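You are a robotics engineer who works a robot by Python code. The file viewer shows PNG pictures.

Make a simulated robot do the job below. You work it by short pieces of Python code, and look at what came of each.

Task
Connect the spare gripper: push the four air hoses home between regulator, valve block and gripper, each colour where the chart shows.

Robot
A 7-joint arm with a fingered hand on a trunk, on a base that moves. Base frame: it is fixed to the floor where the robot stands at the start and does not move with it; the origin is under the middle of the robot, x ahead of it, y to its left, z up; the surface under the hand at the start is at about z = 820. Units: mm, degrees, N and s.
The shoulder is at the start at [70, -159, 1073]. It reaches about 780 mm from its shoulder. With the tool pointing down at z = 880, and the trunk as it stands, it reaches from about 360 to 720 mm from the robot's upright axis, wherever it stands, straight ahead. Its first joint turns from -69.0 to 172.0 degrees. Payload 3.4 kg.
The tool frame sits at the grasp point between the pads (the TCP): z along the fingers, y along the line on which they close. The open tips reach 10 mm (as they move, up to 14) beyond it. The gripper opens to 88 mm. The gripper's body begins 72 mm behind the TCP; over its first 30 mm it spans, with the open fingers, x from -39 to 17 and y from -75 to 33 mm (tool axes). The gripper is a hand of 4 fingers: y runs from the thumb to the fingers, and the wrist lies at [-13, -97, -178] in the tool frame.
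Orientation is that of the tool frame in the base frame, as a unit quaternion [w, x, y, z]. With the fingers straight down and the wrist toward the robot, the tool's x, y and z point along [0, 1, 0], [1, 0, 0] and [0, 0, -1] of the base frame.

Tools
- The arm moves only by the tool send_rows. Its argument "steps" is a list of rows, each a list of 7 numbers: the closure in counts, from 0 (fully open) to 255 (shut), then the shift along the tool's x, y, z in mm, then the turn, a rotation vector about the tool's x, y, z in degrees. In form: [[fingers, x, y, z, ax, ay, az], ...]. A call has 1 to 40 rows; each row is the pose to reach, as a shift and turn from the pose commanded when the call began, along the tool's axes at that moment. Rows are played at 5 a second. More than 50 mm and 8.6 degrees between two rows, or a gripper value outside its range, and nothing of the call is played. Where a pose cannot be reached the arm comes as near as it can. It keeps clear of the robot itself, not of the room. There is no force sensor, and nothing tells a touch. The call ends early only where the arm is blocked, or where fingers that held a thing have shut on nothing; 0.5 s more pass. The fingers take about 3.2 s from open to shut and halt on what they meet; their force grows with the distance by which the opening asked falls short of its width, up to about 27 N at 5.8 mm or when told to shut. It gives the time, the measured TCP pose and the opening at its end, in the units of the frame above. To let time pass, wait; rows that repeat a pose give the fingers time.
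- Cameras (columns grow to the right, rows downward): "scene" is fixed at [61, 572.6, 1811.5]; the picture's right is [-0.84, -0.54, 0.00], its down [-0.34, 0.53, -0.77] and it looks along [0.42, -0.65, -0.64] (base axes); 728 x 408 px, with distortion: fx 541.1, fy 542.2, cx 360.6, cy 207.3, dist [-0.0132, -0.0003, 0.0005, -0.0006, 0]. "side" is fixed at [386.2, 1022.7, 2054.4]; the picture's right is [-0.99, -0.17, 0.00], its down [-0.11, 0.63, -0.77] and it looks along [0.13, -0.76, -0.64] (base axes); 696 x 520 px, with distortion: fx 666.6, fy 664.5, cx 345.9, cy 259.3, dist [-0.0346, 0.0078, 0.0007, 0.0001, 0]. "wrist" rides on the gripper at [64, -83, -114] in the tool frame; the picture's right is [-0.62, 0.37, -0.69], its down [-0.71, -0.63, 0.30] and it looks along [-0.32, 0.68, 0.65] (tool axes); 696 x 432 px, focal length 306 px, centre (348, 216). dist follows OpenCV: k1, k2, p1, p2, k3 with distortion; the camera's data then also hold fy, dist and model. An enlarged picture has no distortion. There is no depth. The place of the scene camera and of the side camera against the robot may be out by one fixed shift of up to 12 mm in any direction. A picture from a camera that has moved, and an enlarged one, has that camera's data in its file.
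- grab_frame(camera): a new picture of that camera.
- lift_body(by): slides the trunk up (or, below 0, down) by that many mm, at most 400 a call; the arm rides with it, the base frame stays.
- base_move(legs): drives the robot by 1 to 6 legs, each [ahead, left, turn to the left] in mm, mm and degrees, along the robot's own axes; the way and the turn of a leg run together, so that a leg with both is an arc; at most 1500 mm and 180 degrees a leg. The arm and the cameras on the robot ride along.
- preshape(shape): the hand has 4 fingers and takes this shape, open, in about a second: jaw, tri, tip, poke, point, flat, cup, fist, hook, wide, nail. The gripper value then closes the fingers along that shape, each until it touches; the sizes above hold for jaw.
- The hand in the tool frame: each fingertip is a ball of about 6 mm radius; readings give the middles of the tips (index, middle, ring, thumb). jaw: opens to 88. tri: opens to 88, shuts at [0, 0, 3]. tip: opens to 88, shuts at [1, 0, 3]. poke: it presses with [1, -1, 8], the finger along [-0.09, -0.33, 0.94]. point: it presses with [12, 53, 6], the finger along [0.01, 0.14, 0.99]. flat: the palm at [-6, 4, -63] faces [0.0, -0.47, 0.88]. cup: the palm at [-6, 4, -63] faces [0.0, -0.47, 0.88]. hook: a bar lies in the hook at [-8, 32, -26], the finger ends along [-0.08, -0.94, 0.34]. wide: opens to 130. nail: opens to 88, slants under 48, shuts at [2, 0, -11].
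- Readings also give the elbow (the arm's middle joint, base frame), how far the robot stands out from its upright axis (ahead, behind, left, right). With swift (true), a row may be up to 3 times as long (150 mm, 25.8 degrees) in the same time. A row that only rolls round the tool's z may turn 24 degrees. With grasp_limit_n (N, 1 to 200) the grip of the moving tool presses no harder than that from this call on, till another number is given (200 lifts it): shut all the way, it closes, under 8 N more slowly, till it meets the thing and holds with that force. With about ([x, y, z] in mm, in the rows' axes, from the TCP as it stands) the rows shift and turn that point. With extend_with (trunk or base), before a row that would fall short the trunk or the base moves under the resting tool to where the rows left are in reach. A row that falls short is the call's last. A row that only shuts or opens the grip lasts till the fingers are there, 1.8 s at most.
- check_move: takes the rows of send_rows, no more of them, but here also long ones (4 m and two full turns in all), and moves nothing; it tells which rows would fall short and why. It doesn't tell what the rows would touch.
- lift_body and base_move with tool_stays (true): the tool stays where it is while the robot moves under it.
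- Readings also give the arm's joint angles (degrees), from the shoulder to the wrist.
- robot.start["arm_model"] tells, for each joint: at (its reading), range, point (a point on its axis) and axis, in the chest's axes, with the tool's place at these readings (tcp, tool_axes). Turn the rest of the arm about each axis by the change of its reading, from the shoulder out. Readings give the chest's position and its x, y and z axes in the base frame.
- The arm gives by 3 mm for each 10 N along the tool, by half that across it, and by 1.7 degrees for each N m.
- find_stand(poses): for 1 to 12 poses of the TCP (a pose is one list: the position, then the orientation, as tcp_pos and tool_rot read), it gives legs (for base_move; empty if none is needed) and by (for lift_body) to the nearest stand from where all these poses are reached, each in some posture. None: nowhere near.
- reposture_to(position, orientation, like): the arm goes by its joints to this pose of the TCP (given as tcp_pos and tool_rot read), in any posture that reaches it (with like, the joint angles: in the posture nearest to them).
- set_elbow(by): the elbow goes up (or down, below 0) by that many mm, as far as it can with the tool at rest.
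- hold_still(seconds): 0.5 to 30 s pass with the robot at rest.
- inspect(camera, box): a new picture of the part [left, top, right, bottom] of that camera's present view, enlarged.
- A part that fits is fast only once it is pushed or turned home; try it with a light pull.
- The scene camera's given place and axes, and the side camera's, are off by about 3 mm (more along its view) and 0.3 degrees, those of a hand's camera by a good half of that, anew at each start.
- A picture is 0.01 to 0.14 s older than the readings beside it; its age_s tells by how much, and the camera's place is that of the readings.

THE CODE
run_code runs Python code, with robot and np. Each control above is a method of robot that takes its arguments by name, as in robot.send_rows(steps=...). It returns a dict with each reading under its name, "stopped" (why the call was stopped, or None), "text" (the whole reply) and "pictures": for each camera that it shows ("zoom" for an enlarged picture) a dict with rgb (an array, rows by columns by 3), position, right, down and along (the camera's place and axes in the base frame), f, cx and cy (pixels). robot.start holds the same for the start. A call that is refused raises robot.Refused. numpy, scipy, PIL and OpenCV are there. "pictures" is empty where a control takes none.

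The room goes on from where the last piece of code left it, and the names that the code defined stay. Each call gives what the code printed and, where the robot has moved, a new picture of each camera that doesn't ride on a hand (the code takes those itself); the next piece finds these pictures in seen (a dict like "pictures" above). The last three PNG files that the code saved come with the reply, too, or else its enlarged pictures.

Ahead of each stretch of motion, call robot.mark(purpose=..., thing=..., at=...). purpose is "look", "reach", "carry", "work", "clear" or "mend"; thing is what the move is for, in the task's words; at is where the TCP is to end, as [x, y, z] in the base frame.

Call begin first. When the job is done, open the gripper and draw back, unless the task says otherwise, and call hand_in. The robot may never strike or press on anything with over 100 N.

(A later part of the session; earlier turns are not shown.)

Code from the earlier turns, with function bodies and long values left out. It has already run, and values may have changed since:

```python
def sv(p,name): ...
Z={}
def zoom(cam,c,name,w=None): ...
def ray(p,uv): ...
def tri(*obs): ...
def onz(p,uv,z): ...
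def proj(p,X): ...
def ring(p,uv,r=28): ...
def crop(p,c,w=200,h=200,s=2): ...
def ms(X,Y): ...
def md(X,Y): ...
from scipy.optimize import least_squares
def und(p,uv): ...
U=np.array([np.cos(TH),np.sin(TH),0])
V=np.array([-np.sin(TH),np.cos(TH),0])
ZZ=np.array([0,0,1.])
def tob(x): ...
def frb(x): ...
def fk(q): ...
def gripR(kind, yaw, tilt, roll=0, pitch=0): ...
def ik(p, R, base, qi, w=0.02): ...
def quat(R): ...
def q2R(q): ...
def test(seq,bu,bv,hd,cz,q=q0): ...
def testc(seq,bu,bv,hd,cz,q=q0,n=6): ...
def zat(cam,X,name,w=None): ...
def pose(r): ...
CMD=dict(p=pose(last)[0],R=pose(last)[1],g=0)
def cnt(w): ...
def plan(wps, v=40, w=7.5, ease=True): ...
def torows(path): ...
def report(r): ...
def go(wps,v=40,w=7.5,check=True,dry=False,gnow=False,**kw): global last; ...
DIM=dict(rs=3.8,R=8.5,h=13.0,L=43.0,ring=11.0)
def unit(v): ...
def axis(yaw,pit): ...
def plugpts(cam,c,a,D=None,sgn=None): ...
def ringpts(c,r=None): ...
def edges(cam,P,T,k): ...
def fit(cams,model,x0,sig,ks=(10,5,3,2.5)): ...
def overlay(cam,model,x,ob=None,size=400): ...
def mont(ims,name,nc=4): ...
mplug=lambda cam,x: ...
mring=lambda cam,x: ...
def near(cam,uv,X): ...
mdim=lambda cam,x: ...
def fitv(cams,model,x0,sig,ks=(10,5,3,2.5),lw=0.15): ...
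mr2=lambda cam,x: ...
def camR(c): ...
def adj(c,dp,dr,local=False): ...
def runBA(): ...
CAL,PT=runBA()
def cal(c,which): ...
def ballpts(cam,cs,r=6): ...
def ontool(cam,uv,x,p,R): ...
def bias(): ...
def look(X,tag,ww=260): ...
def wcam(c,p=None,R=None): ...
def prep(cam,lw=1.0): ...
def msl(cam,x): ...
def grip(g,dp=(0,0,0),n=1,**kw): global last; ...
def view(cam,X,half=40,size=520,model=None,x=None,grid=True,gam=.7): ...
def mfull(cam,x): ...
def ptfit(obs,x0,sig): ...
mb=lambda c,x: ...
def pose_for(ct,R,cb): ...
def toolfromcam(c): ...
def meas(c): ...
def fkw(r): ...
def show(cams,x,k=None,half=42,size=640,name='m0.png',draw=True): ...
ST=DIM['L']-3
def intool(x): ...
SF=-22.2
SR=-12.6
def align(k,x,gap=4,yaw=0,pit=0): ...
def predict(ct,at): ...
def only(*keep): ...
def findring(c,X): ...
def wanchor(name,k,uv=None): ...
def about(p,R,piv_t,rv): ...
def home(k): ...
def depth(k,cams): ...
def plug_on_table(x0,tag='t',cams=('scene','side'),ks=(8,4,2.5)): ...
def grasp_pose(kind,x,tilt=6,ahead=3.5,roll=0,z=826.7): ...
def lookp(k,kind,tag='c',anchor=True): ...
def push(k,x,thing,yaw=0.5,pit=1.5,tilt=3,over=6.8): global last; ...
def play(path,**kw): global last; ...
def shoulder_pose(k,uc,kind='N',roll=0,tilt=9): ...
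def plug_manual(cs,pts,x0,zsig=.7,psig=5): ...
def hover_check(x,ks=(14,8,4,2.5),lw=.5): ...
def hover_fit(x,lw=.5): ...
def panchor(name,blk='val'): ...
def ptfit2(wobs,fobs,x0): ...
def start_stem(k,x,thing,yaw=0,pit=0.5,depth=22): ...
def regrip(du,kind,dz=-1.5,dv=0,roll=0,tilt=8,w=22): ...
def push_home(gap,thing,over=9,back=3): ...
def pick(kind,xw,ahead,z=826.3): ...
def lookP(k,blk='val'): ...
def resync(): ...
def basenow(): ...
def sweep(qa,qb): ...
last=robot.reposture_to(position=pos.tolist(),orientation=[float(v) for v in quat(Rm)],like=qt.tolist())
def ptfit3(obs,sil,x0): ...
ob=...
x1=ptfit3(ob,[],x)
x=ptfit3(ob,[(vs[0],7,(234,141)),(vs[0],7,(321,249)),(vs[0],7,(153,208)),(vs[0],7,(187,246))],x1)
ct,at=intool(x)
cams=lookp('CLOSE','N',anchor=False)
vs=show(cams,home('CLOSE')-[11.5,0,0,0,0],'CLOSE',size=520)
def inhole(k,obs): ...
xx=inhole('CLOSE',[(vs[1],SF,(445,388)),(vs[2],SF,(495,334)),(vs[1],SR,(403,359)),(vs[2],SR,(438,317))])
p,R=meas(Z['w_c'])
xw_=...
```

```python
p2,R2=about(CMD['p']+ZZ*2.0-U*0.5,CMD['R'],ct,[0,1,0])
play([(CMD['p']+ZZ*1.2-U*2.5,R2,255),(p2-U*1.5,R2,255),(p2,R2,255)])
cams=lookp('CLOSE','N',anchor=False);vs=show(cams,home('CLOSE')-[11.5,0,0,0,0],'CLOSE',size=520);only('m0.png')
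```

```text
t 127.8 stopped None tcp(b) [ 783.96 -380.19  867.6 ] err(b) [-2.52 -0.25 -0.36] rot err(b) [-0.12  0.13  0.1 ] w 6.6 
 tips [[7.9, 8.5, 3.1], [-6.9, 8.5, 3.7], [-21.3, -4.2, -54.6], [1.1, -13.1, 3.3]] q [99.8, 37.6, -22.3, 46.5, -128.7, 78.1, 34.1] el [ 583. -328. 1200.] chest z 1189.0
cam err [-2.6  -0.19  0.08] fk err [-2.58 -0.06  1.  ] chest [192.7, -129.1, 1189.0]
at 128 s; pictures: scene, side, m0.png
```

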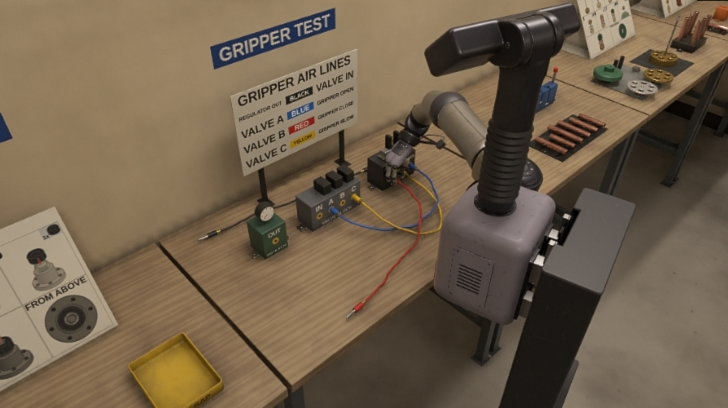

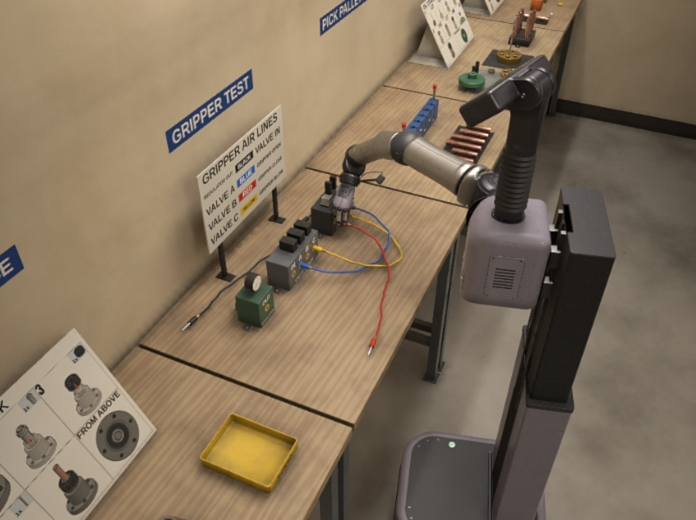

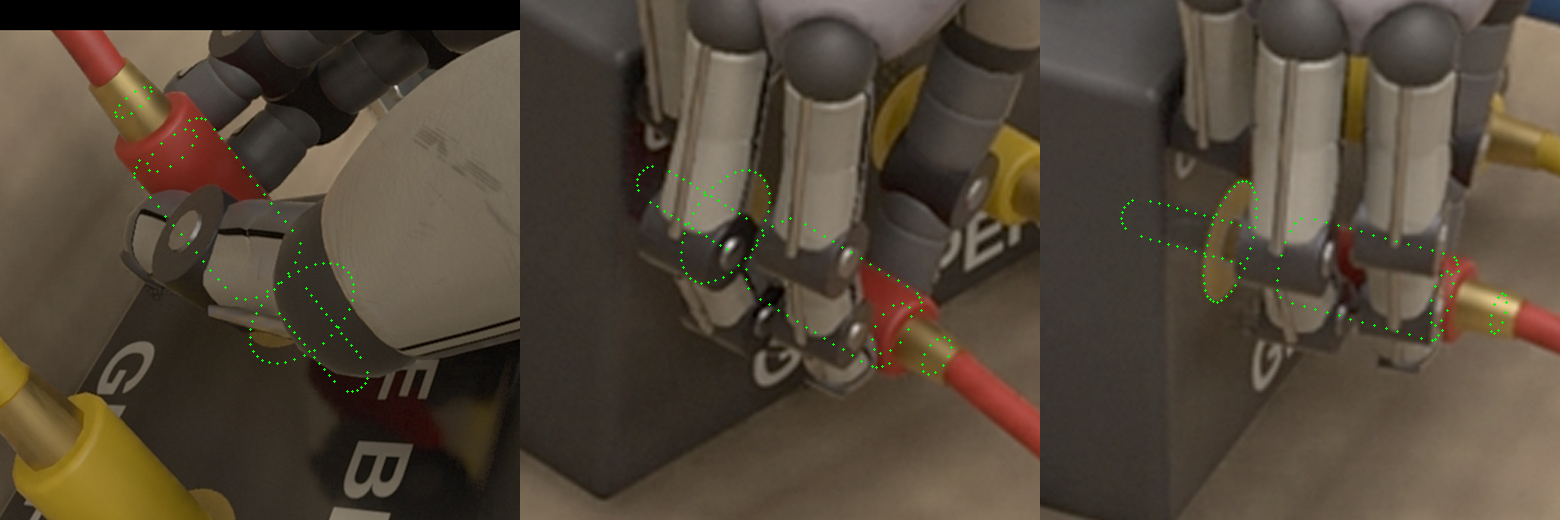

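```python
xx=inhole('CLOSE',[(vs[1],SF,(433,367)),(vs[2],SF,(478,317)),(vs[1],SR,(389,339)),(vs[2],SR,(421,301))])
regrip(xx[0]-18.3-tob(CMD['p'])[0],'N',dz=-1.8,dv=-0.3)
cams=lookp('CLOSE','N',anchor=False);vs=show(cams,home('CLOSE')-[800.07-xx[0],0,0,0,0],'CLOSE',size=520);only('m0.png')
```

```text
gap,yaw,pitch [15.37  0.8   0.61] [ 0.03 -0.38 -0.15  0.19  0.04 -0.16  0.2   0.39  0.1   0.07]
t 129.4 stopped None tcp(b) [ 765.63 -378.02  865.5 ] err(b) [-0.65  2.22 -0.64] rot err(b) [ 0.06  0.05 -0.02] w 20.4 
 tips [[7.5, 16.8, 3.0], [-7.6, 17.3, 3.8], [-20.7, -5.7, -46.6], [0.2, -18.6, 2.5]] q [108.0, 38.8, -23.1, 59.4, -130.6, 71.2, 27.3] el [ 574. -338. 1230.] chest z 1187.4
t 131.1 stopped None tcp(b) [ 765.1  -377.95  865.7 ] err(b) [-1.18  2.29 -0.44] rot err(b) [ 0.05  0.16 -0.02] w 1.3 
 tips [[7.5, 3.8, 3.9], [-7.1, 8.4, 3.3], [-20.3, -5.4, -50.9], [-0.7, -11.5, 2.9]] q [108.0, 38.8, -23.1, 59.4, -130.6, 71.2, 27.3] el [ 574. -338. 1230.] chest z 1187.4
cam err [-1.19  1.13  0.85] fk err [-1.18  2.62  0.29] chest [193.3, -127.8, 1187.4]
at 132 s; pictures: scene, side, m0.png
```

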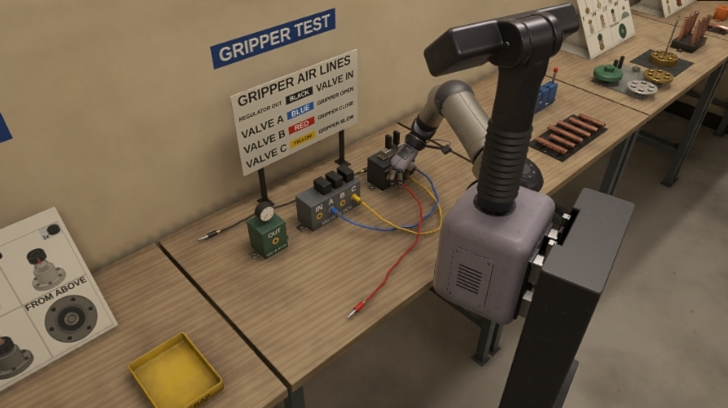

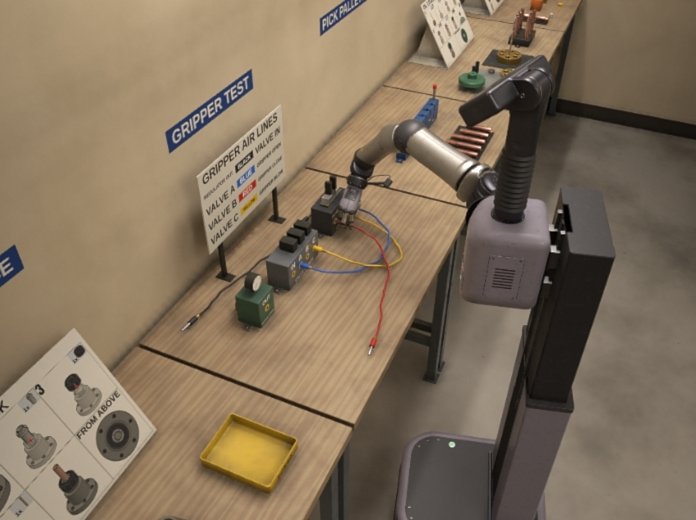

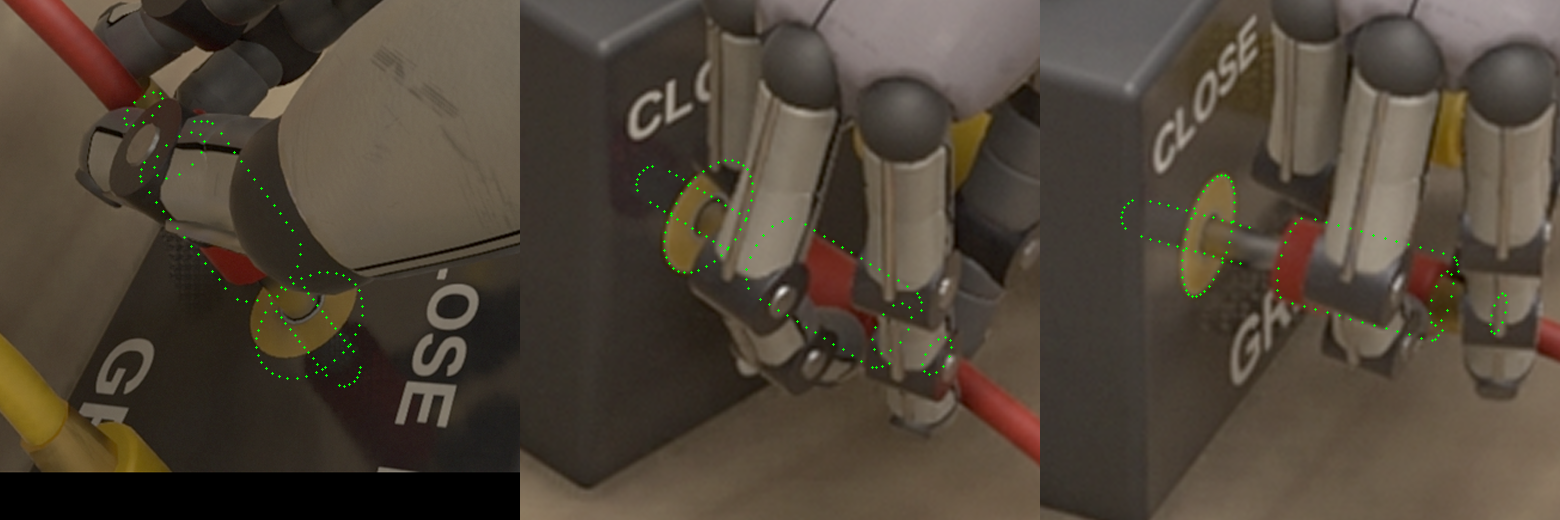

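```python
def push_home(gap,thing,over=9,back=3,dz=0.6,dv=0):
    p,R=CMD['p']+ZZ*dz+V*dv,CMD['R'];e=gap+over
    robot.mark(purpose='work',thing=thing,at=(p+U*gap).tolist())
    play([(p+U*s,R,255) for s in list(np.linspace(0,e,int(np.ceil(e/4.3))+1)[1:])+[e,e-5,gap,gap-back]])
push_home(15,'push red hose home in GRIPPER CLOSE, light pull',over=9.5,dv=-0.4)
cams=lookp('CLOSE','N',anchor=False);vs=show(cams,home('CLOSE'),'CLOSE',size=520)
zoom('scene',(358,306),'s_t');zoom('side',(373,345),'d_t');only('m0.png','s_t.png','d_t.png')
```

```text
t 134.3 stopped None tcp(b) [ 780.44 -379.35  867.7 ] err(b) [2.16 1.29 0.96] rot err(b) [ 0.06 -0.06  0.21] w 0.0 
 tips [[9.5, 3.1, 4.8], [-7.8, 7.4, 3.1], [-21.1, -4.4, -54.6], [0.5, -9.8, 3.0]] q [104.5, 38.6, -22.1, 53.5, -129.6, 73.6, 29.7] el [ 579. -333. 1217.] chest z 1188.7
cam err [1.62 0.93 1.08] fk err [2.25 1.97 1.64] chest [195.2, -128.0, 1188.7]
at 134 s; pictures: scene, side, m0.png, s_t.png, d_t.png
```

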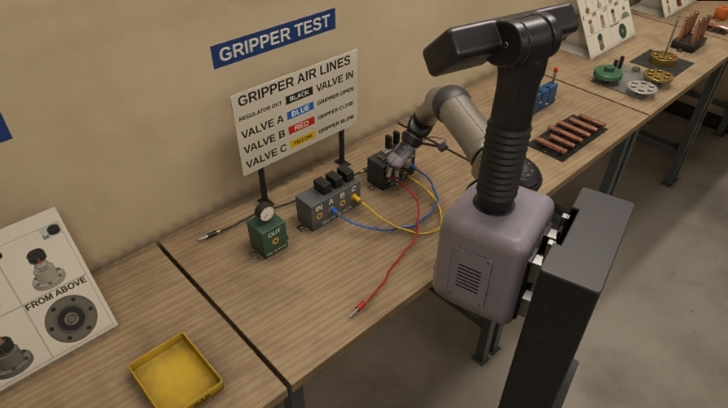

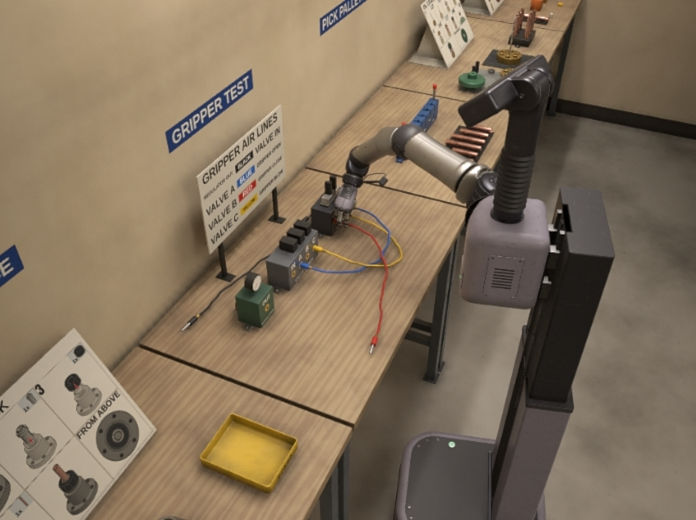

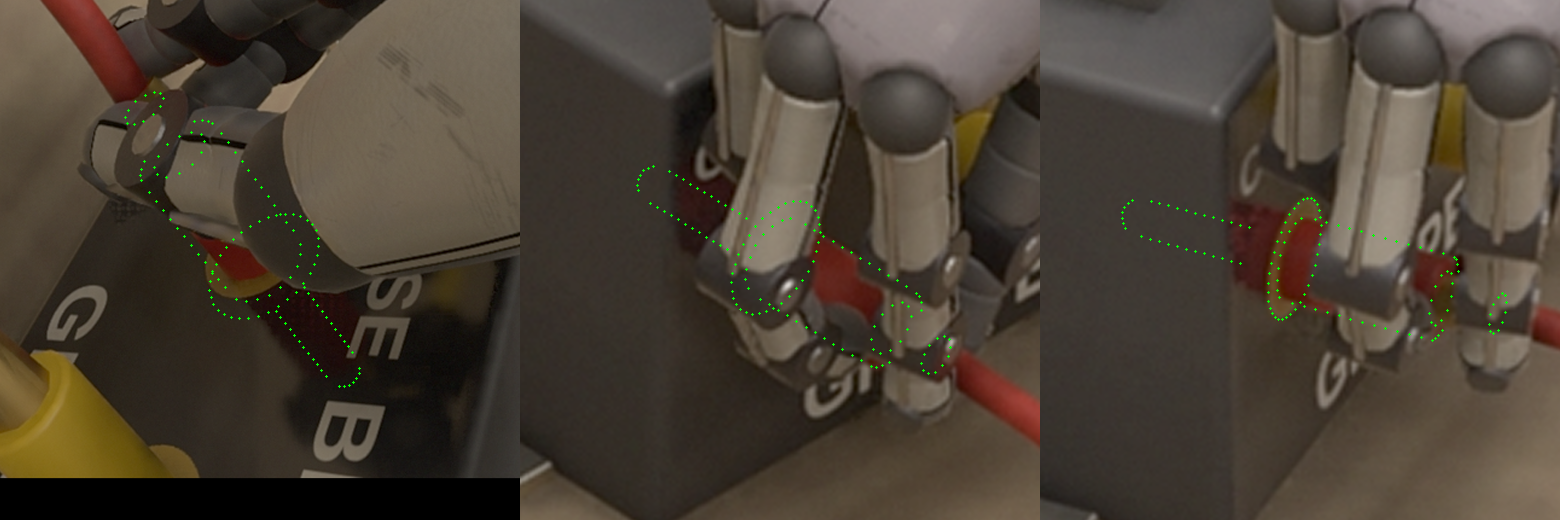

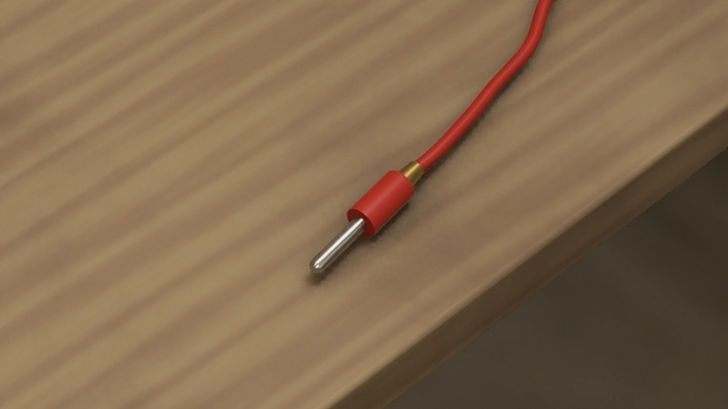

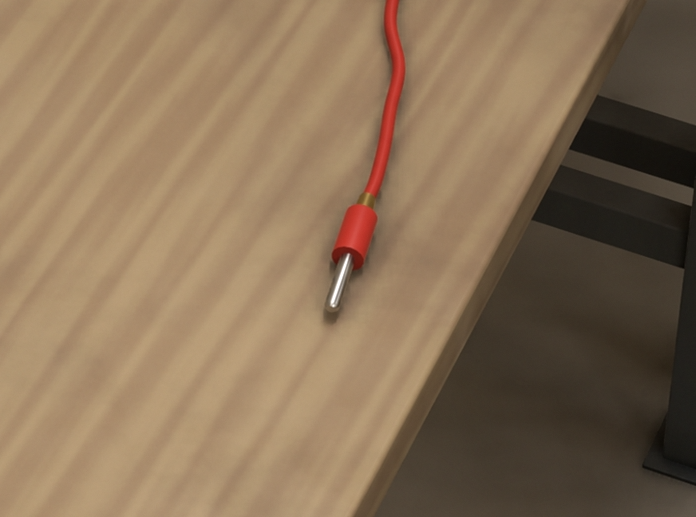

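```python
cs=[cal(Z['s_t'],'s_'),cal(Z['d_t'],'d_')]
xr=plug_manual(cs,[((418,167),(381,203),(319,264)),((369,196),(354,236),(333,303))],[525,10,826,100,0])
pg,Rg=grasp_pose('P',xr,tilt=4,roll=-1,ahead=4,z=825.3)
wp=[(CMD['p']+ZZ*28-U*2,CMD['R'],cnt(22),16),(frb([680,-300,895]),gripR('N',-55,4),cnt(30)),(frb([640,-170,880]),gripR('N',-72,0),cnt(30)),(frb([585,-50,862]),Rg,cnt(30)),(pg+ZZ*22,Rg,cnt(30),30)]
Ri=gripR('P',-4,5,-6);pe=frb([795,-198,868])
c=go(wp+[(pg,Rg,cnt(30)),(frb([660,-60,870]),gripR('P',45,5),255),(pe-U*45,Ri,cnt(30)),(pe,Ri,cnt(30))],w=8.2,dry=True)
assert c['text'].startswith('every')
robot.mark(purpose='clear',thing='red hose at GRIPPER CLOSE',at=(CMD['p']+ZZ*30).tolist())
grip(cnt(22))
robot.mark(purpose='reach',thing='red hose, valve end',at=pg.tolist())
go(wp,w=8.2)
cams=look(frb(xr[:3])+[0,0,8],'a',ww=200);xw=hover_fit(xr)
```

```text
manual [527.73  -2.33 826.1   98.77  -0.18] 0.73
34 would fall short: row 32, 33, 34 (row 32: the arm would meet the robot's body; short by 3.0 mm and 38.0 degrees; another posture of the arm reaches the last pose; with extend_with the robot looks for a place from which the rows are in reach)
fingertips at the last pose, as now bent (base frame): [[728.0, -397.0, 865.0], [710.0, -396.0, 865.0], [698.0, -374.0, 920.0], [724.0, -382.0, 864.0]]
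Traceback (most recent call last):
  File "code83", line 8, in <module>
    assert c['text'].startswith('every')
           ~~~~~~~~~~~~~~~~~~~~^^^^^^^^^
AssertionError
at 134 s; pictures: scene, side
```

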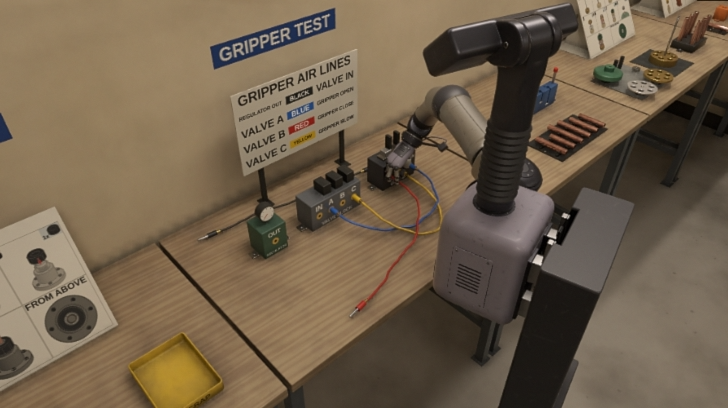

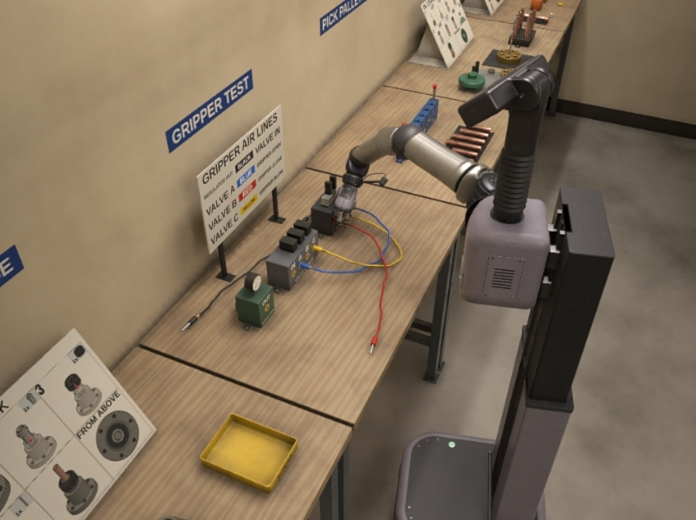

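```python
def chk(wps,v=40,w=8.2):
    path=plan(wps,v,w)
    if len(path)>40: path=[path[int(round(i))] for i in np.linspace(0,len(path)-1,40)]
    c=robot.check_move(steps=torows(path));return len(path),c['text'].split('\n')[0][:170]
g=cnt(30);up=(CMD['p']+ZZ*28-U*2,CMD['R'],cnt(22),16)
tails={'t0':[(frb([660,-60,870]),gripR('P',45,5),255),(pe-U*45,Ri,g),(pe,Ri,g)],
't1':[(frb([640,-30,870]),gripR('P',35,5),255),(frb([730,-80,890]),gripR('P',0,5),255),(pe-U*45,Ri,g),(pe,Ri,g)],
't2':[(frb([660,-60,870]),gripR('P',45,5),255),(pe-U*45,gripR('P',-4,5),g),(pe,gripR('P',-4,5),g)]}
heads={'h0':wp,
'h1':[up,(frb([640,-360,890]),gripR('N',-60,4),g),(frb([600,-330,870]),gripR('N',-85,0,15),g),(frb([630,-170,870]),gripR('N',-85,0,20),g),(frb([585,-50,862]),Rg,g),(pg+ZZ*22,Rg,g)],
'h2':[up,(frb([680,-300,890]),gripR('N',-60,4,20),g),(frb([650,-170,875]),gripR('N',-85,0,22),g),(frb([585,-50,862]),gripR('P',97,3,-10),g),(pg+ZZ*22,Rg,g)],
'h3':[up,(frb([660,-170,885]),gripR('N',-60,0),g),(pg+ZZ*22,Rg,g)]}
for h in heads:
    for t in tails: print(h,t,chk(heads[h]+[(pg,Rg,g)]+tails[t]))
```

```text
h0 t0 (34, "would fall short: row 32, 33, 34 (row 32: the arm would meet the robot's body; short by 3.0 mm and 38.0 degrees; another posture of the arm reaches the last pose; with ex")
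h0 t1 (36, 'would fall short: row 32, 33, 34, 35, 36 (row 32: joint 7 at its end (1 is at the shoulder); short by 1.0 mm and 34.0 degrees; another posture of the arm reaches the last')
h0 t2 (33, "would fall short: row 31, 32, 33 (row 31: the arm would meet the robot's body; short by 2.0 mm and 34.0 degrees; another posture of the arm reaches the last pose; with ex")
h1 t0 (38, "would fall short: row 36, 37, 38 (row 36: the arm would meet the robot's body; short by 3.0 mm and 38.0 degrees; another posture of the arm reaches the last pose; with ex")
h1 t1 (40, 'would fall short: row 36, 37, 38, 39, 40 (row 36: joint 7 at its end (1 is at the shoulder); short by 2.0 mm and 34.0 degrees; another posture of the arm reaches the last')
h1 t2 (38, "would fall short: row 36, 37, 38 (row 36: the arm would meet the robot's body; short by 2.0 mm and 33.0 degrees; another posture of the arm reaches the last pose; with ex")
h2 t0 (34, "would fall short: row 32, 33, 34 (row 32: the arm would meet the robot's body; short by 3.0 mm and 38.0 degrees; another posture of the arm reaches the last pose; with ex")
h2 t1 (36, 'would fall short: row 32, 33, 34, 35, 36 (row 32: joint 7 at its end (1 is at the shoulder); short by 2.0 mm and 34.0 degrees; another posture of the arm reaches the last')
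h2 t2 (34, "would fall short: row 32, 33, 34 (row 32: the arm would meet the robot's body; short by 2.0 mm and 33.0 degrees; another posture of the arm reaches the last pose; with ex")
h3 t0 (30, "would fall short: row 28, 29, 30 (row 28: the arm would meet the robot's body; short by 3.0 mm and 38.0 degrees; another posture of the arm reaches the last pose; with ex")
h3 t1 (33, 'would fall short: row 28, 29, 30, 31, 32, 33 (row 28: joint 7 at its end (1 is at the shoulder); short by 2.0 mm and 32.0 degrees; another posture of the arm reaches the ')
h3 t2 (30, "would fall short: row 28, 29, 30 (row 28: the arm would meet the robot's body; short by 2.0 mm and 34.0 degrees; another posture of the arm reaches the last pose; with ex")
at 134 s; pictures: scene, side
```

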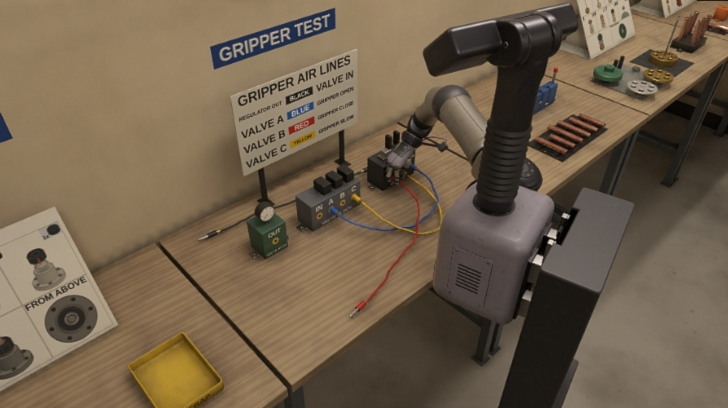

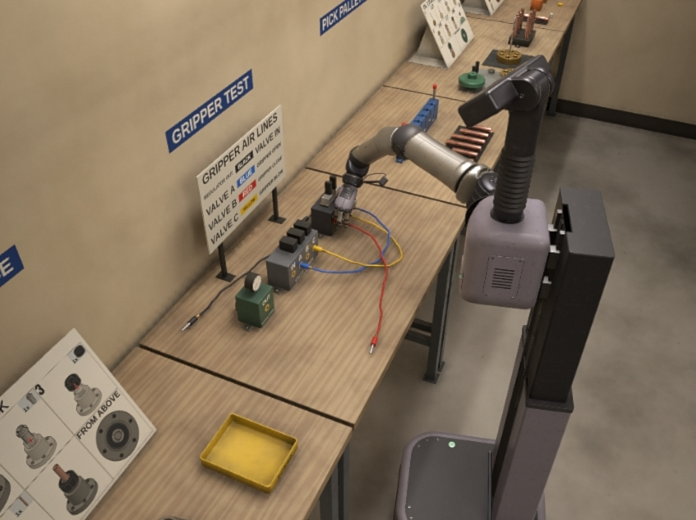

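```python
pa=CMD['p']+ZZ*70-U*30
qa,e,_=ik(pa,CMD['R'],basenow(),np.array(last['joint angles']),w=.3);print(qa,e)
for dz,qi in [(50,[104,8,35,130,25,72,-25]),(60,[110,3,10,135,10,65,-5])]:
    pos=pg+ZZ*dz+U*25;qt,e,_=ik(pos,Rg,basenow(),np.array(qi,float),w=.3);print(qt,e);sweep(qa,qt)
```

```text
[ 123.66   34.55  -34.07   71.76 -131.75   73.52   26.29] 0.16016378303319273
[112.4   12.11  37.26 140.12  34.63  72.15 -27.72] 0.060618737621494084
0.0 tcp [ 748. -380.  935.] cam [ 672. -466. 1040.] wr [ 740. -477. 1113.] el [ 563. -326. 1292.]
0.125 tcp [ 785. -266.  942.] cam [ 687. -370. 1001.] wr [ 741. -412. 1075.] el [ 571. -309. 1290.]
0.25 tcp [ 809. -174.  960.] cam [ 691. -273.  982.] wr [ 731. -342. 1043.] el [ 578. -291. 1289.]
0.375 tcp [ 820. -108.  975.] cam [ 684. -184.  977.] wr [ 709. -271. 1021.] el [ 584. -273. 1287.]
0.5 tcp [814. -61. 974.] cam [ 666. -108.  979.] wr [ 674. -204. 1008.] el [ 589. -255. 1284.]
0.625 tcp [787. -27. 955.] cam [635. -46. 983.] wr [ 628. -144. 1006.] el [ 592. -237. 1282.]
0.75 tcp [733.  -5. 924.] cam [590.  -0. 985.] wr [ 575.  -96. 1013.] el [ 595. -219. 1279.]
0.875 tcp [652.   5. 895.] cam [531.  28. 988.] wr [ 516.  -63. 1029.] el [ 596. -201. 1276.]
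1.0 tcp [553.  -6. 878.] cam [460.  37. 995.] wr [ 458.  -46. 1053.] el [ 595. -183. 1273.]
[124.63  -1.81  31.77 141.31  37.23  61.32 -13.43] 0.21309594146651514
0.0 tcp [ 748. -380.  935.] cam [ 672. -466. 1040.] wr [ 740. -477. 1113.] el [ 563. -326. 1292.]
0.125 tcp [ 794. -263.  952.] cam [ 694. -365. 1014.] wr [ 748. -406. 1089.] el [ 570. -302. 1299.]
0.25 tcp [ 821. -168.  978.] cam [ 702. -264. 1006.] wr [ 742. -331. 1069.] el [ 575. -277. 1305.]
0.375 tcp [829. -94. 996.] cam [ 695. -172. 1008.] wr [ 723. -256. 1055.] el [ 578. -252. 1311.]
0.5 tcp [819. -39. 998.] cam [ 674.  -93. 1013.] wr [ 688. -187. 1046.] el [ 579. -226. 1316.]
0.625 tcp [786.  -1. 979.] cam [ 638.  -31. 1017.] wr [ 641. -128. 1042.] el [ 577. -200. 1320.]
0.75 tcp [729.  20. 947.] cam [ 589.   13. 1016.] wr [ 584.  -83. 1044.] el [ 573. -174. 1323.]
0.875 tcp [648.  21. 913.] cam [ 529.   36. 1011.] wr [ 521.  -56. 1051.] el [ 567. -149. 1326.]
1.0 tcp [553.  -6. 888.] cam [ 460.   36. 1005.] wr [ 458.  -46. 1063.] el [ 558. -125. 1327.]
at 134 s; pictures: none, as the robot has not moved
```

```python
robot.mark(purpose='clear',thing='red hose at GRIPPER CLOSE',at=(CMD['p']+ZZ*30).tolist())
grip(cnt(22))
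robot.mark(purpose='reach',thing='red hose, valve end',at=pg.tolist())
go([up,(frb([690,-330,895]),gripR('N',-50,4),g),(frb([655,-200,890]),gripR('N',-80,0),g)],w=8.2)
h4=[(frb([585,-50,865]),Rg,g),(pg+ZZ*22,Rg,g,30)]
for t in tails: print(t,chk(h4+[(pg,Rg,g)]+tails[t]))
```

```text
t 135.5 stopped None tcp(b) [ 777.35 -381.39  867.3 ] err(b) [-0.93 -0.74  0.56] rot err(b) [0.04 0.16 0.1 ] w 23.7 
 tips [[8.3, 16.1, 3.4], [-8.4, 17.3, 2.8], [-20.2, -5.9, -46.2], [0.3, -18.2, 1.8]] q [104.5, 38.6, -22.2, 53.7, -129.7, 73.6, 29.7] el [ 579. -332. 1216.] chest z 1188.8
t 138.7 stopped None tcp(b) [ 653.84 -199.65  889.5 ] err(b) [-1.16  0.35 -0.5 ] rot err(b) [-0.03  0.16 -0.1 ] w 27.7 
 tips [[8.3, 20.7, 2.8], [-8.1, 19.9, 3.2], [-20.2, -5.9, -46.2], [0.2, -21.2, 2.3]] q [135.6, 13.9, -13.3, 137.1, -13.1, 39.9, -1.8] el [ 544. -231. 1364.] chest z 1189.2
t0 (22, 'every row is in reach')
t1 (25, 'every row is in reach')
t2 (22, 'every row is in reach')
at 139 s; pictures: scene, side
```

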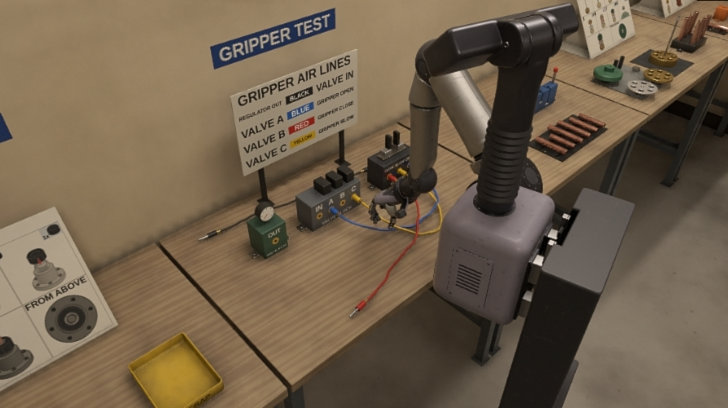

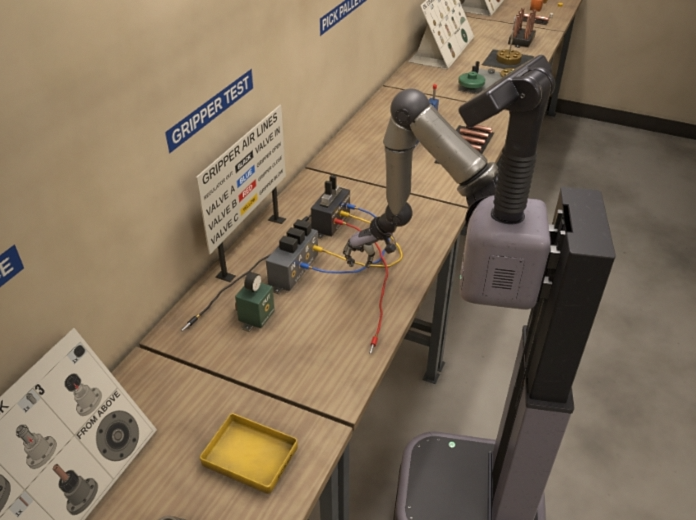

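```python
go(h4,v=30)
cams=look(frb(xr[:3])+[0,0,8],'a',ww=200);xw=hover_fit(xr)
for t in tails: print(t,chk([(pg,Rg,g)]+tails[t]))
```

```text
t 141.6 stopped None tcp(b) [527.25  -6.41 850.7 ] err(b) [-1.07  0.08  0.41] rot err(b) [0.19 0.02 0.04] w 27.7 
 tips [[8.3, 20.7, 2.8], [-8.1, 19.9, 3.2], [-20.2, -5.9, -46.2], [0.2, -21.2, 2.3]] q [116.8, -10.4, 29.6, 138.9, 34.6, 66.3, -4.7] el [ 556.  -85. 1288.] chest z 1187.6
wrist [528.31  -1.62 824.97  98.48  -0.17] (35, 37) diff [ 0.58  0.7  -1.13 -0.29  0.01]
t0 (16, 'every row is in reach')
t1 (18, 'every row is in reach')
t2 (16, 'every row is in reach')
at 142 s; pictures: scene, side, m0.png
```

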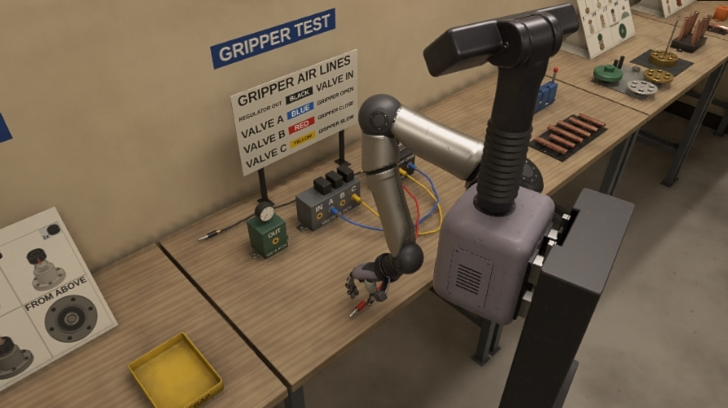

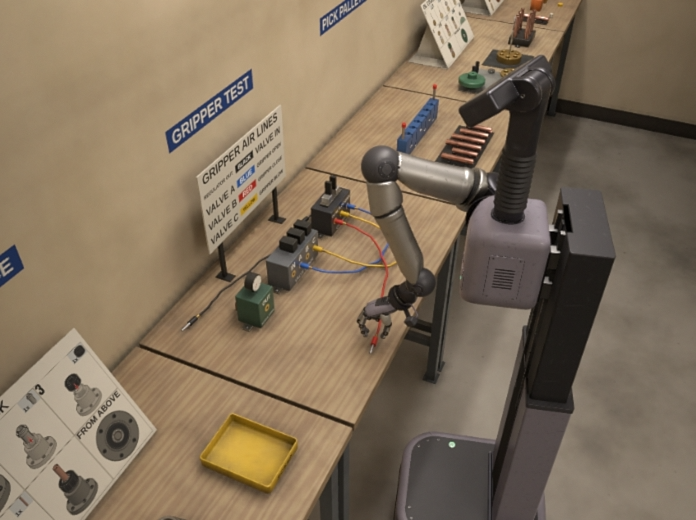

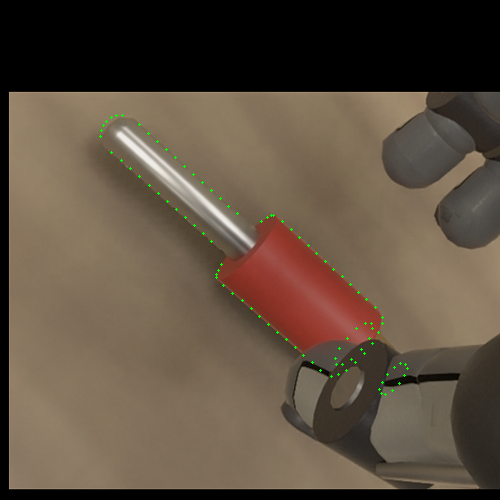

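```python
pick('P',xw,4.5,z=xw[2]+0.4)
ct=np.array([4,-3.5,6.0]);at=unit([.99,-.07,.08])
Ri=gripR('P',-4,4.5,-5);pi_=PT['B']-U*9-Ri@(ct+at*DIM['L'])
robot.mark(purpose='carry',thing='red hose to VALVE B',at=pi_.tolist())
r=go([(CMD['p']+ZZ*14,CMD['R'],255,8),(frb([600,-15,865]),gripR('P',68,5),255,24),(frb([700,-85,892]),gripR('P',30,5),255,26),(frb([742,-180,893]),gripR('P',3,5,-4),255,26),(pi_,Ri,255,14)],w=8)
cams=lookP('B');x=predict(ct,at);print(x);vs=show(cams,x,'B',size=600,draw=False);only('m0.png')
```

```text
t 142.9 stopped None tcp(b) [527.81  -6.99 831.  ] err(b) [-1.14 -0.7   2.64] rot err(b) [0.19 0.02 0.33] w 28.5 
 tips [[8.3, 20.7, 2.8], [-8.1, 19.9, 3.2], [-20.2, -5.9, -46.2], [0.2, -21.2, 2.3]] q [110.5, -8.3, 28.2, 136.0, 31.8, 69.4, -6.8] el [ 569.  -89. 1259.] chest z 1188.3
t 144.7 stopped None tcp(b) [527.35  -7.21 830.7 ] err(b) [-1.6  -0.92  2.34] rot err(b) [0.15 0.18 0.34] w 7.7 
 tips [[7.9, 6.8, 4.0], [-8.0, 7.7, 2.9], [-20.7, -5.8, -51.0], [-0.4, -13.9, 2.2]] q [110.4, -8.3, 28.2, 136.0, 31.8, 69.3, -6.8] el [ 569.  -89. 1259.] chest z 1188.1
t 149.7 stopped None tcp(b) [ 755.85 -199.05  870.6 ] err(b) [-0.26 -0.25  0.5 ] rot err(b) [ 0.04 -0.02  0.12] w 7.8 
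 tips [[7.0, 6.8, 3.6], [-8.0, 7.7, 2.9], [-21.8, -2.1, -55.0], [-0.4, -13.9, 2.2]] q [110.4, 19.2, 24.5, 87.1, 100.6, 74.7, -17.2] el [ 599. -223. 1258.] chest z 1188.0
cam err [ 0.11  0.96 -0.33] fk err [-1.5   1.55  0.23] chest [193.4, -127.6, 1188.0]
cam u 817.7 edge offset [0.08] (18, 18)
[ 760.76 -196.13  864.14    0.01   -0.47]
at 150 s; pictures: scene, side, m0.png
```

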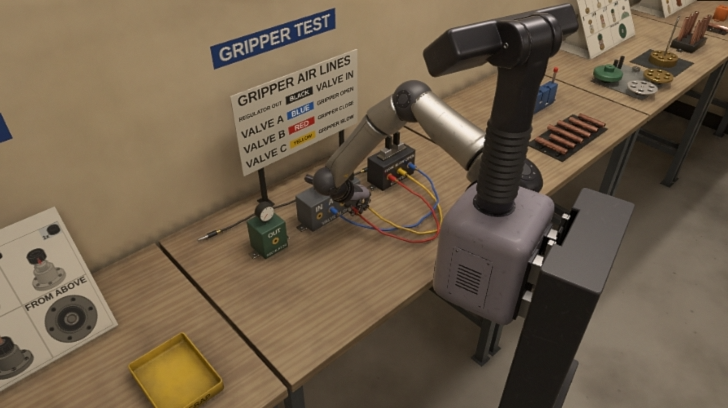

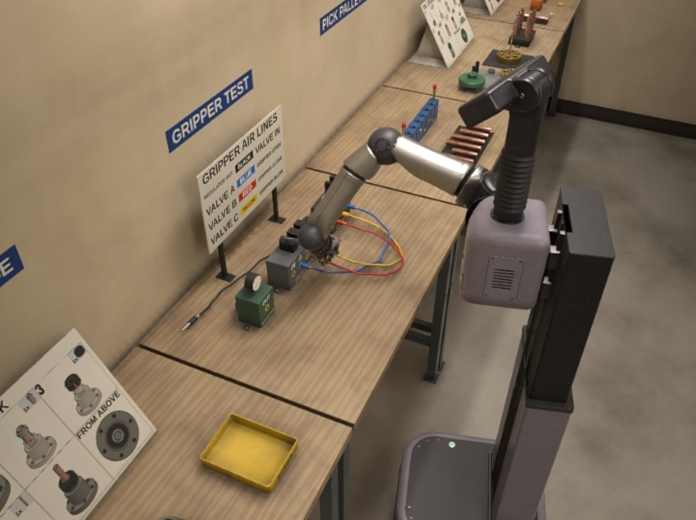

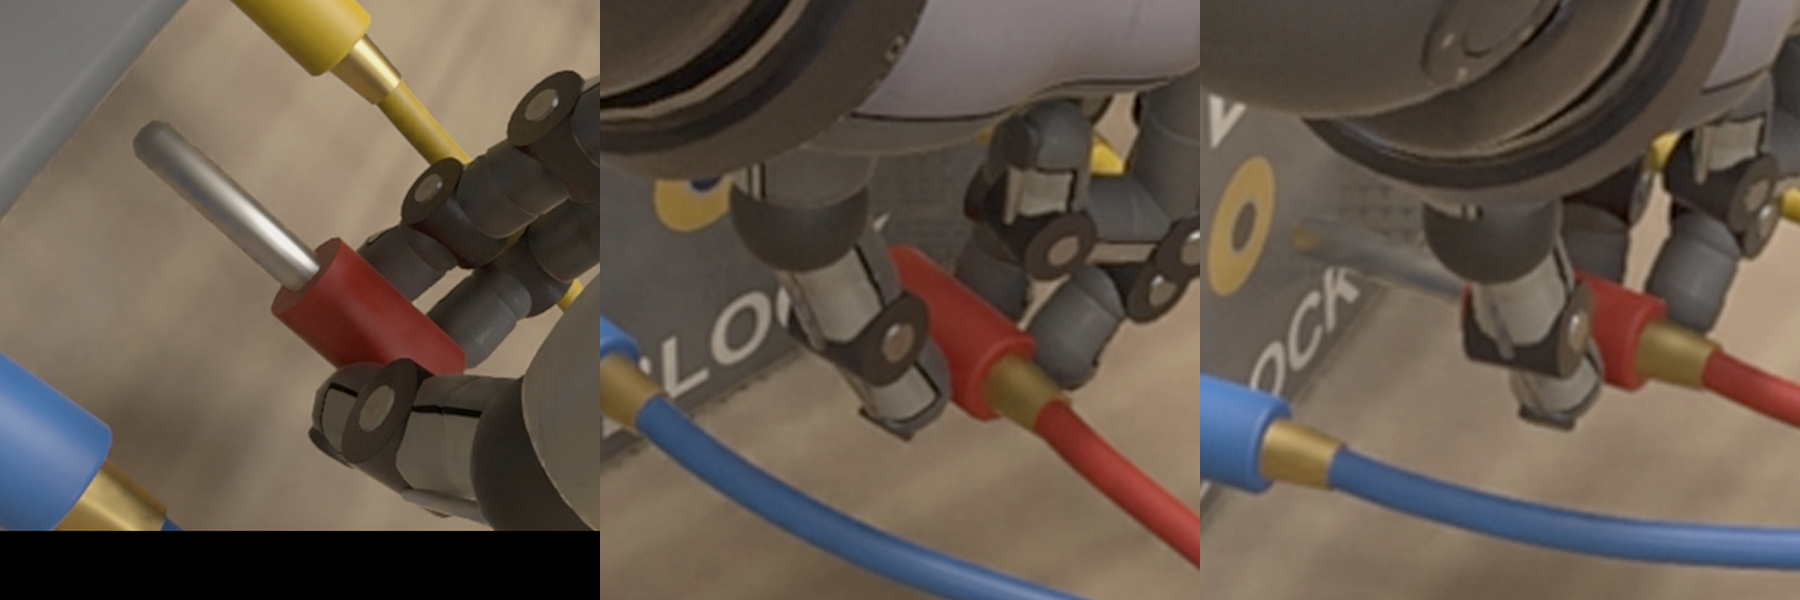

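```python
x=ptfit2([(vs[0],ST,(157,146)),(vs[0],13.8,(302,275))],[(vs[1],SR,(407,379)),(vs[1],SF,(452,414)),(vs[2],ST,(112,239)),(vs[2],SR,(450,343)),(vs[2],SF,(511,367))],x)
Y=PT['C']+U*(-13+SF);print('yellow anchor',tob(Y-near(vs[0],(389,93),Y)))
B_=PT['A']+U*(-13+SF);print('blue check',tob(tri((vs[1],(48,412)),(vs[2],(136,467)))[0]-B_))
ct,at=intool(x);_=show(cams,x,'B',size=600);only('m0.png')
```

```text
[ 761.3  -194.73  865.41   -1.76    0.35    0.07    2.61   -1.29] sd [0.28 0.43 0.43 0.6  0.6 ] res [-0.33  0.03  0.23  0.01 -0.01  0.07  0.06 -0.07  0.14 -0.21 -0.07  0.37 -0.01 -0.23]
yellow anchor [ 1.99  0.96 -1.79]
blue check [-1.47  1.32  2.02]
tool c [ 4.55 -4.81  4.66] a [ 1.   -0.04  0.07] tip(b) [ 804.88 -196.07  865.67]
at 150 s; pictures: m0.png
```

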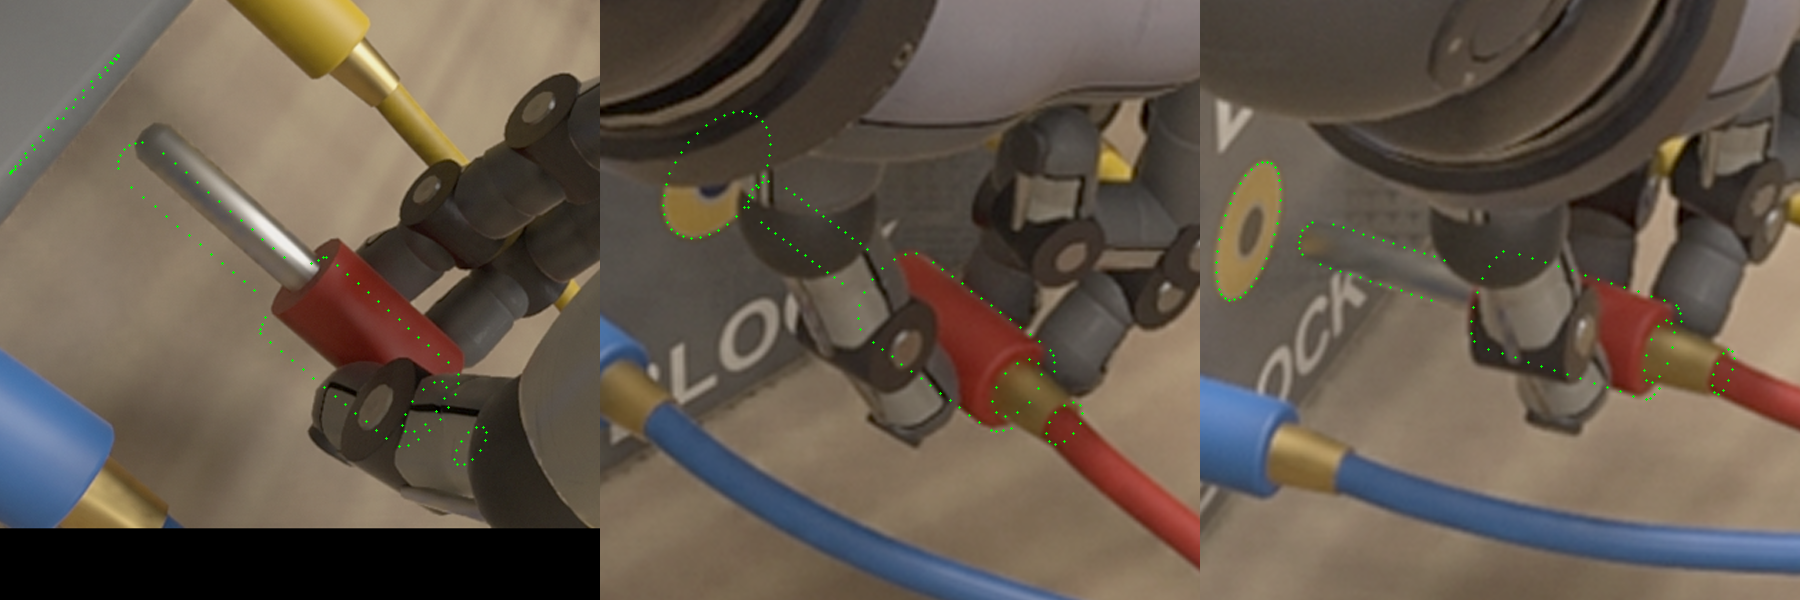

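```python
x=x+[.4,-.5,-.5,0,0]
start_stem('B',x,'push red hose into VALVE B',yaw=-0.3,pit=0.0)
cams=lookp('B','P',anchor=False);vs=show(cams,home('B')-[11.5,0,0,0,0],'B',size=520);only('m0.png')
```

```text
t 151.8 stopped None tcp(b) [ 784.26 -200.27  868.8 ] err(b) [-2.03 -0.66 -0.21] rot err(b) [0.05 0.16 0.03] w 7.7 
 tips [[7.0, 6.8, 3.6], [-8.0, 7.7, 2.9], [-21.8, -2.1, -55.0], [-2.3, -13.0, 1.5]] q [107.3, 18.5, 25.3, 78.6, 101.1, 75.1, -24.2] el [ 602. -218. 1243.] chest z 1188.8
cam err [-1.92  0.54  0.02] fk err [-2.65  1.12  1.29] chest [193.3, -127.3, 1188.8]
at 152 s; pictures: scene, side, m0.png
```

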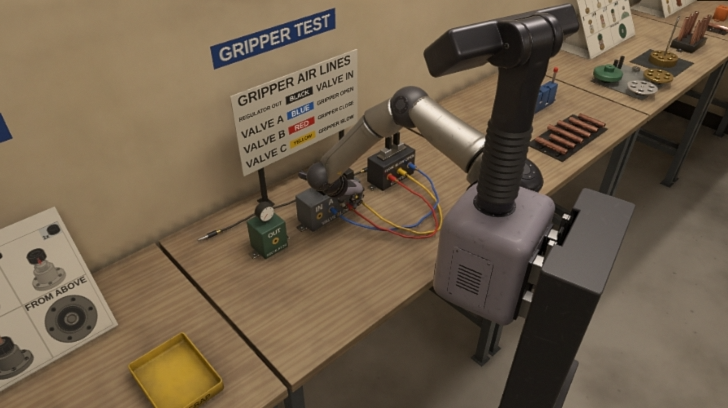

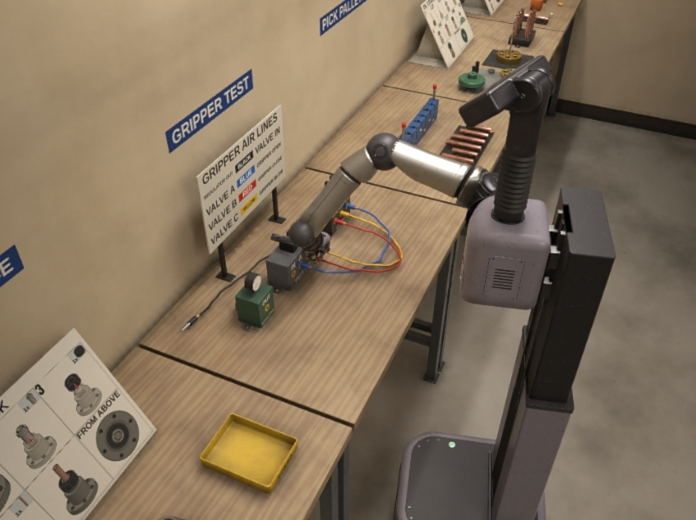

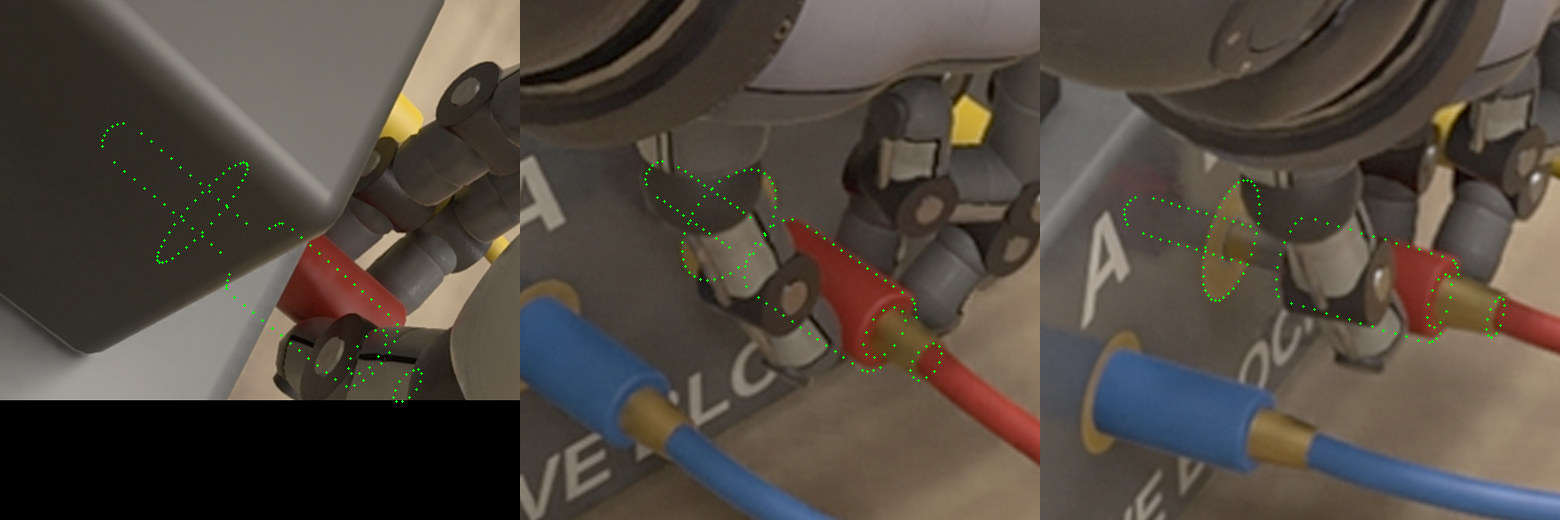

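```python
regrip(772.5-tob(CMD['p'])[0],'P',dz=-1.3,dv=1.2,roll=-6,w=21)
t=np.array(last['fingertips']);assert 15<t[0,1]-t[3,1]<22
push_home(11.5,'push red hose home in VALVE B, light pull',over=9.3,dz=0.3)
cams=lookp('B','P',anchor=False);vs=show(cams,home('B'),'B',size=520)
zoom('scene',(215,240),'s_o',w=300);zoom('side',(200,330),'d_o',w=260);only('m0.png','s_o.png','d_o.png')
```

```text
t 153.5 stopped None tcp(b) [ 772.3  -197.58  868.8 ] err(b) [0.01 0.78 1.12] rot err(b) [-0.16  0.03  0.04] w 20.5 
 tips [[7.1, 17.5, 3.3], [-6.8, 15.9, 3.0], [-20.8, -6.7, -47.3], [-0.8, -16.7, 1.6]] q [109.4, 17.7, 23.6, 85.5, 97.3, 73.3, -15.8] el [ 600. -215. 1252.] chest z 1188.9
t 155.4 stopped None tcp(b) [ 771.   -198.12  867.4 ] err(b) [-1.3   0.23 -0.28] rot err(b) [-0.07  0.28  0.05] w 5.8 
 tips [[6.9, 6.5, 3.7], [-7.0, 5.4, 3.4], [-20.9, -4.3, -51.9], [-2.0, -10.8, 2.4]] q [109.5, 17.7, 23.6, 85.6, 97.3, 73.3, -15.8] el [ 600. -215. 1252.] chest z 1188.9
t 157.7 stopped None tcp(b) [ 783.23 -199.09  870.2 ] err(b) [ 2.43 -0.73  2.22] rot err(b) [-0.25 -0.1  -0.07] w 2.4 
 tips [[10.8, 6.4, 3.9], [-10.5, 2.4, 3.0], [-20.8, -2.0, -55.2], [-2.0, -10.8, 2.4]] q [108.5, 17.4, 23.9, 82.5, 97.6, 73.7, -17.7] el [ 598. -212. 1247.] chest z 1188.6
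cam err [ 3.7  -0.58  1.5 ] fk err [2.44 0.39 1.98] chest [194.5, -128.2, 1188.6]
at 158 s; pictures: scene, side, m0.png, s_o.png, d_o.png
```

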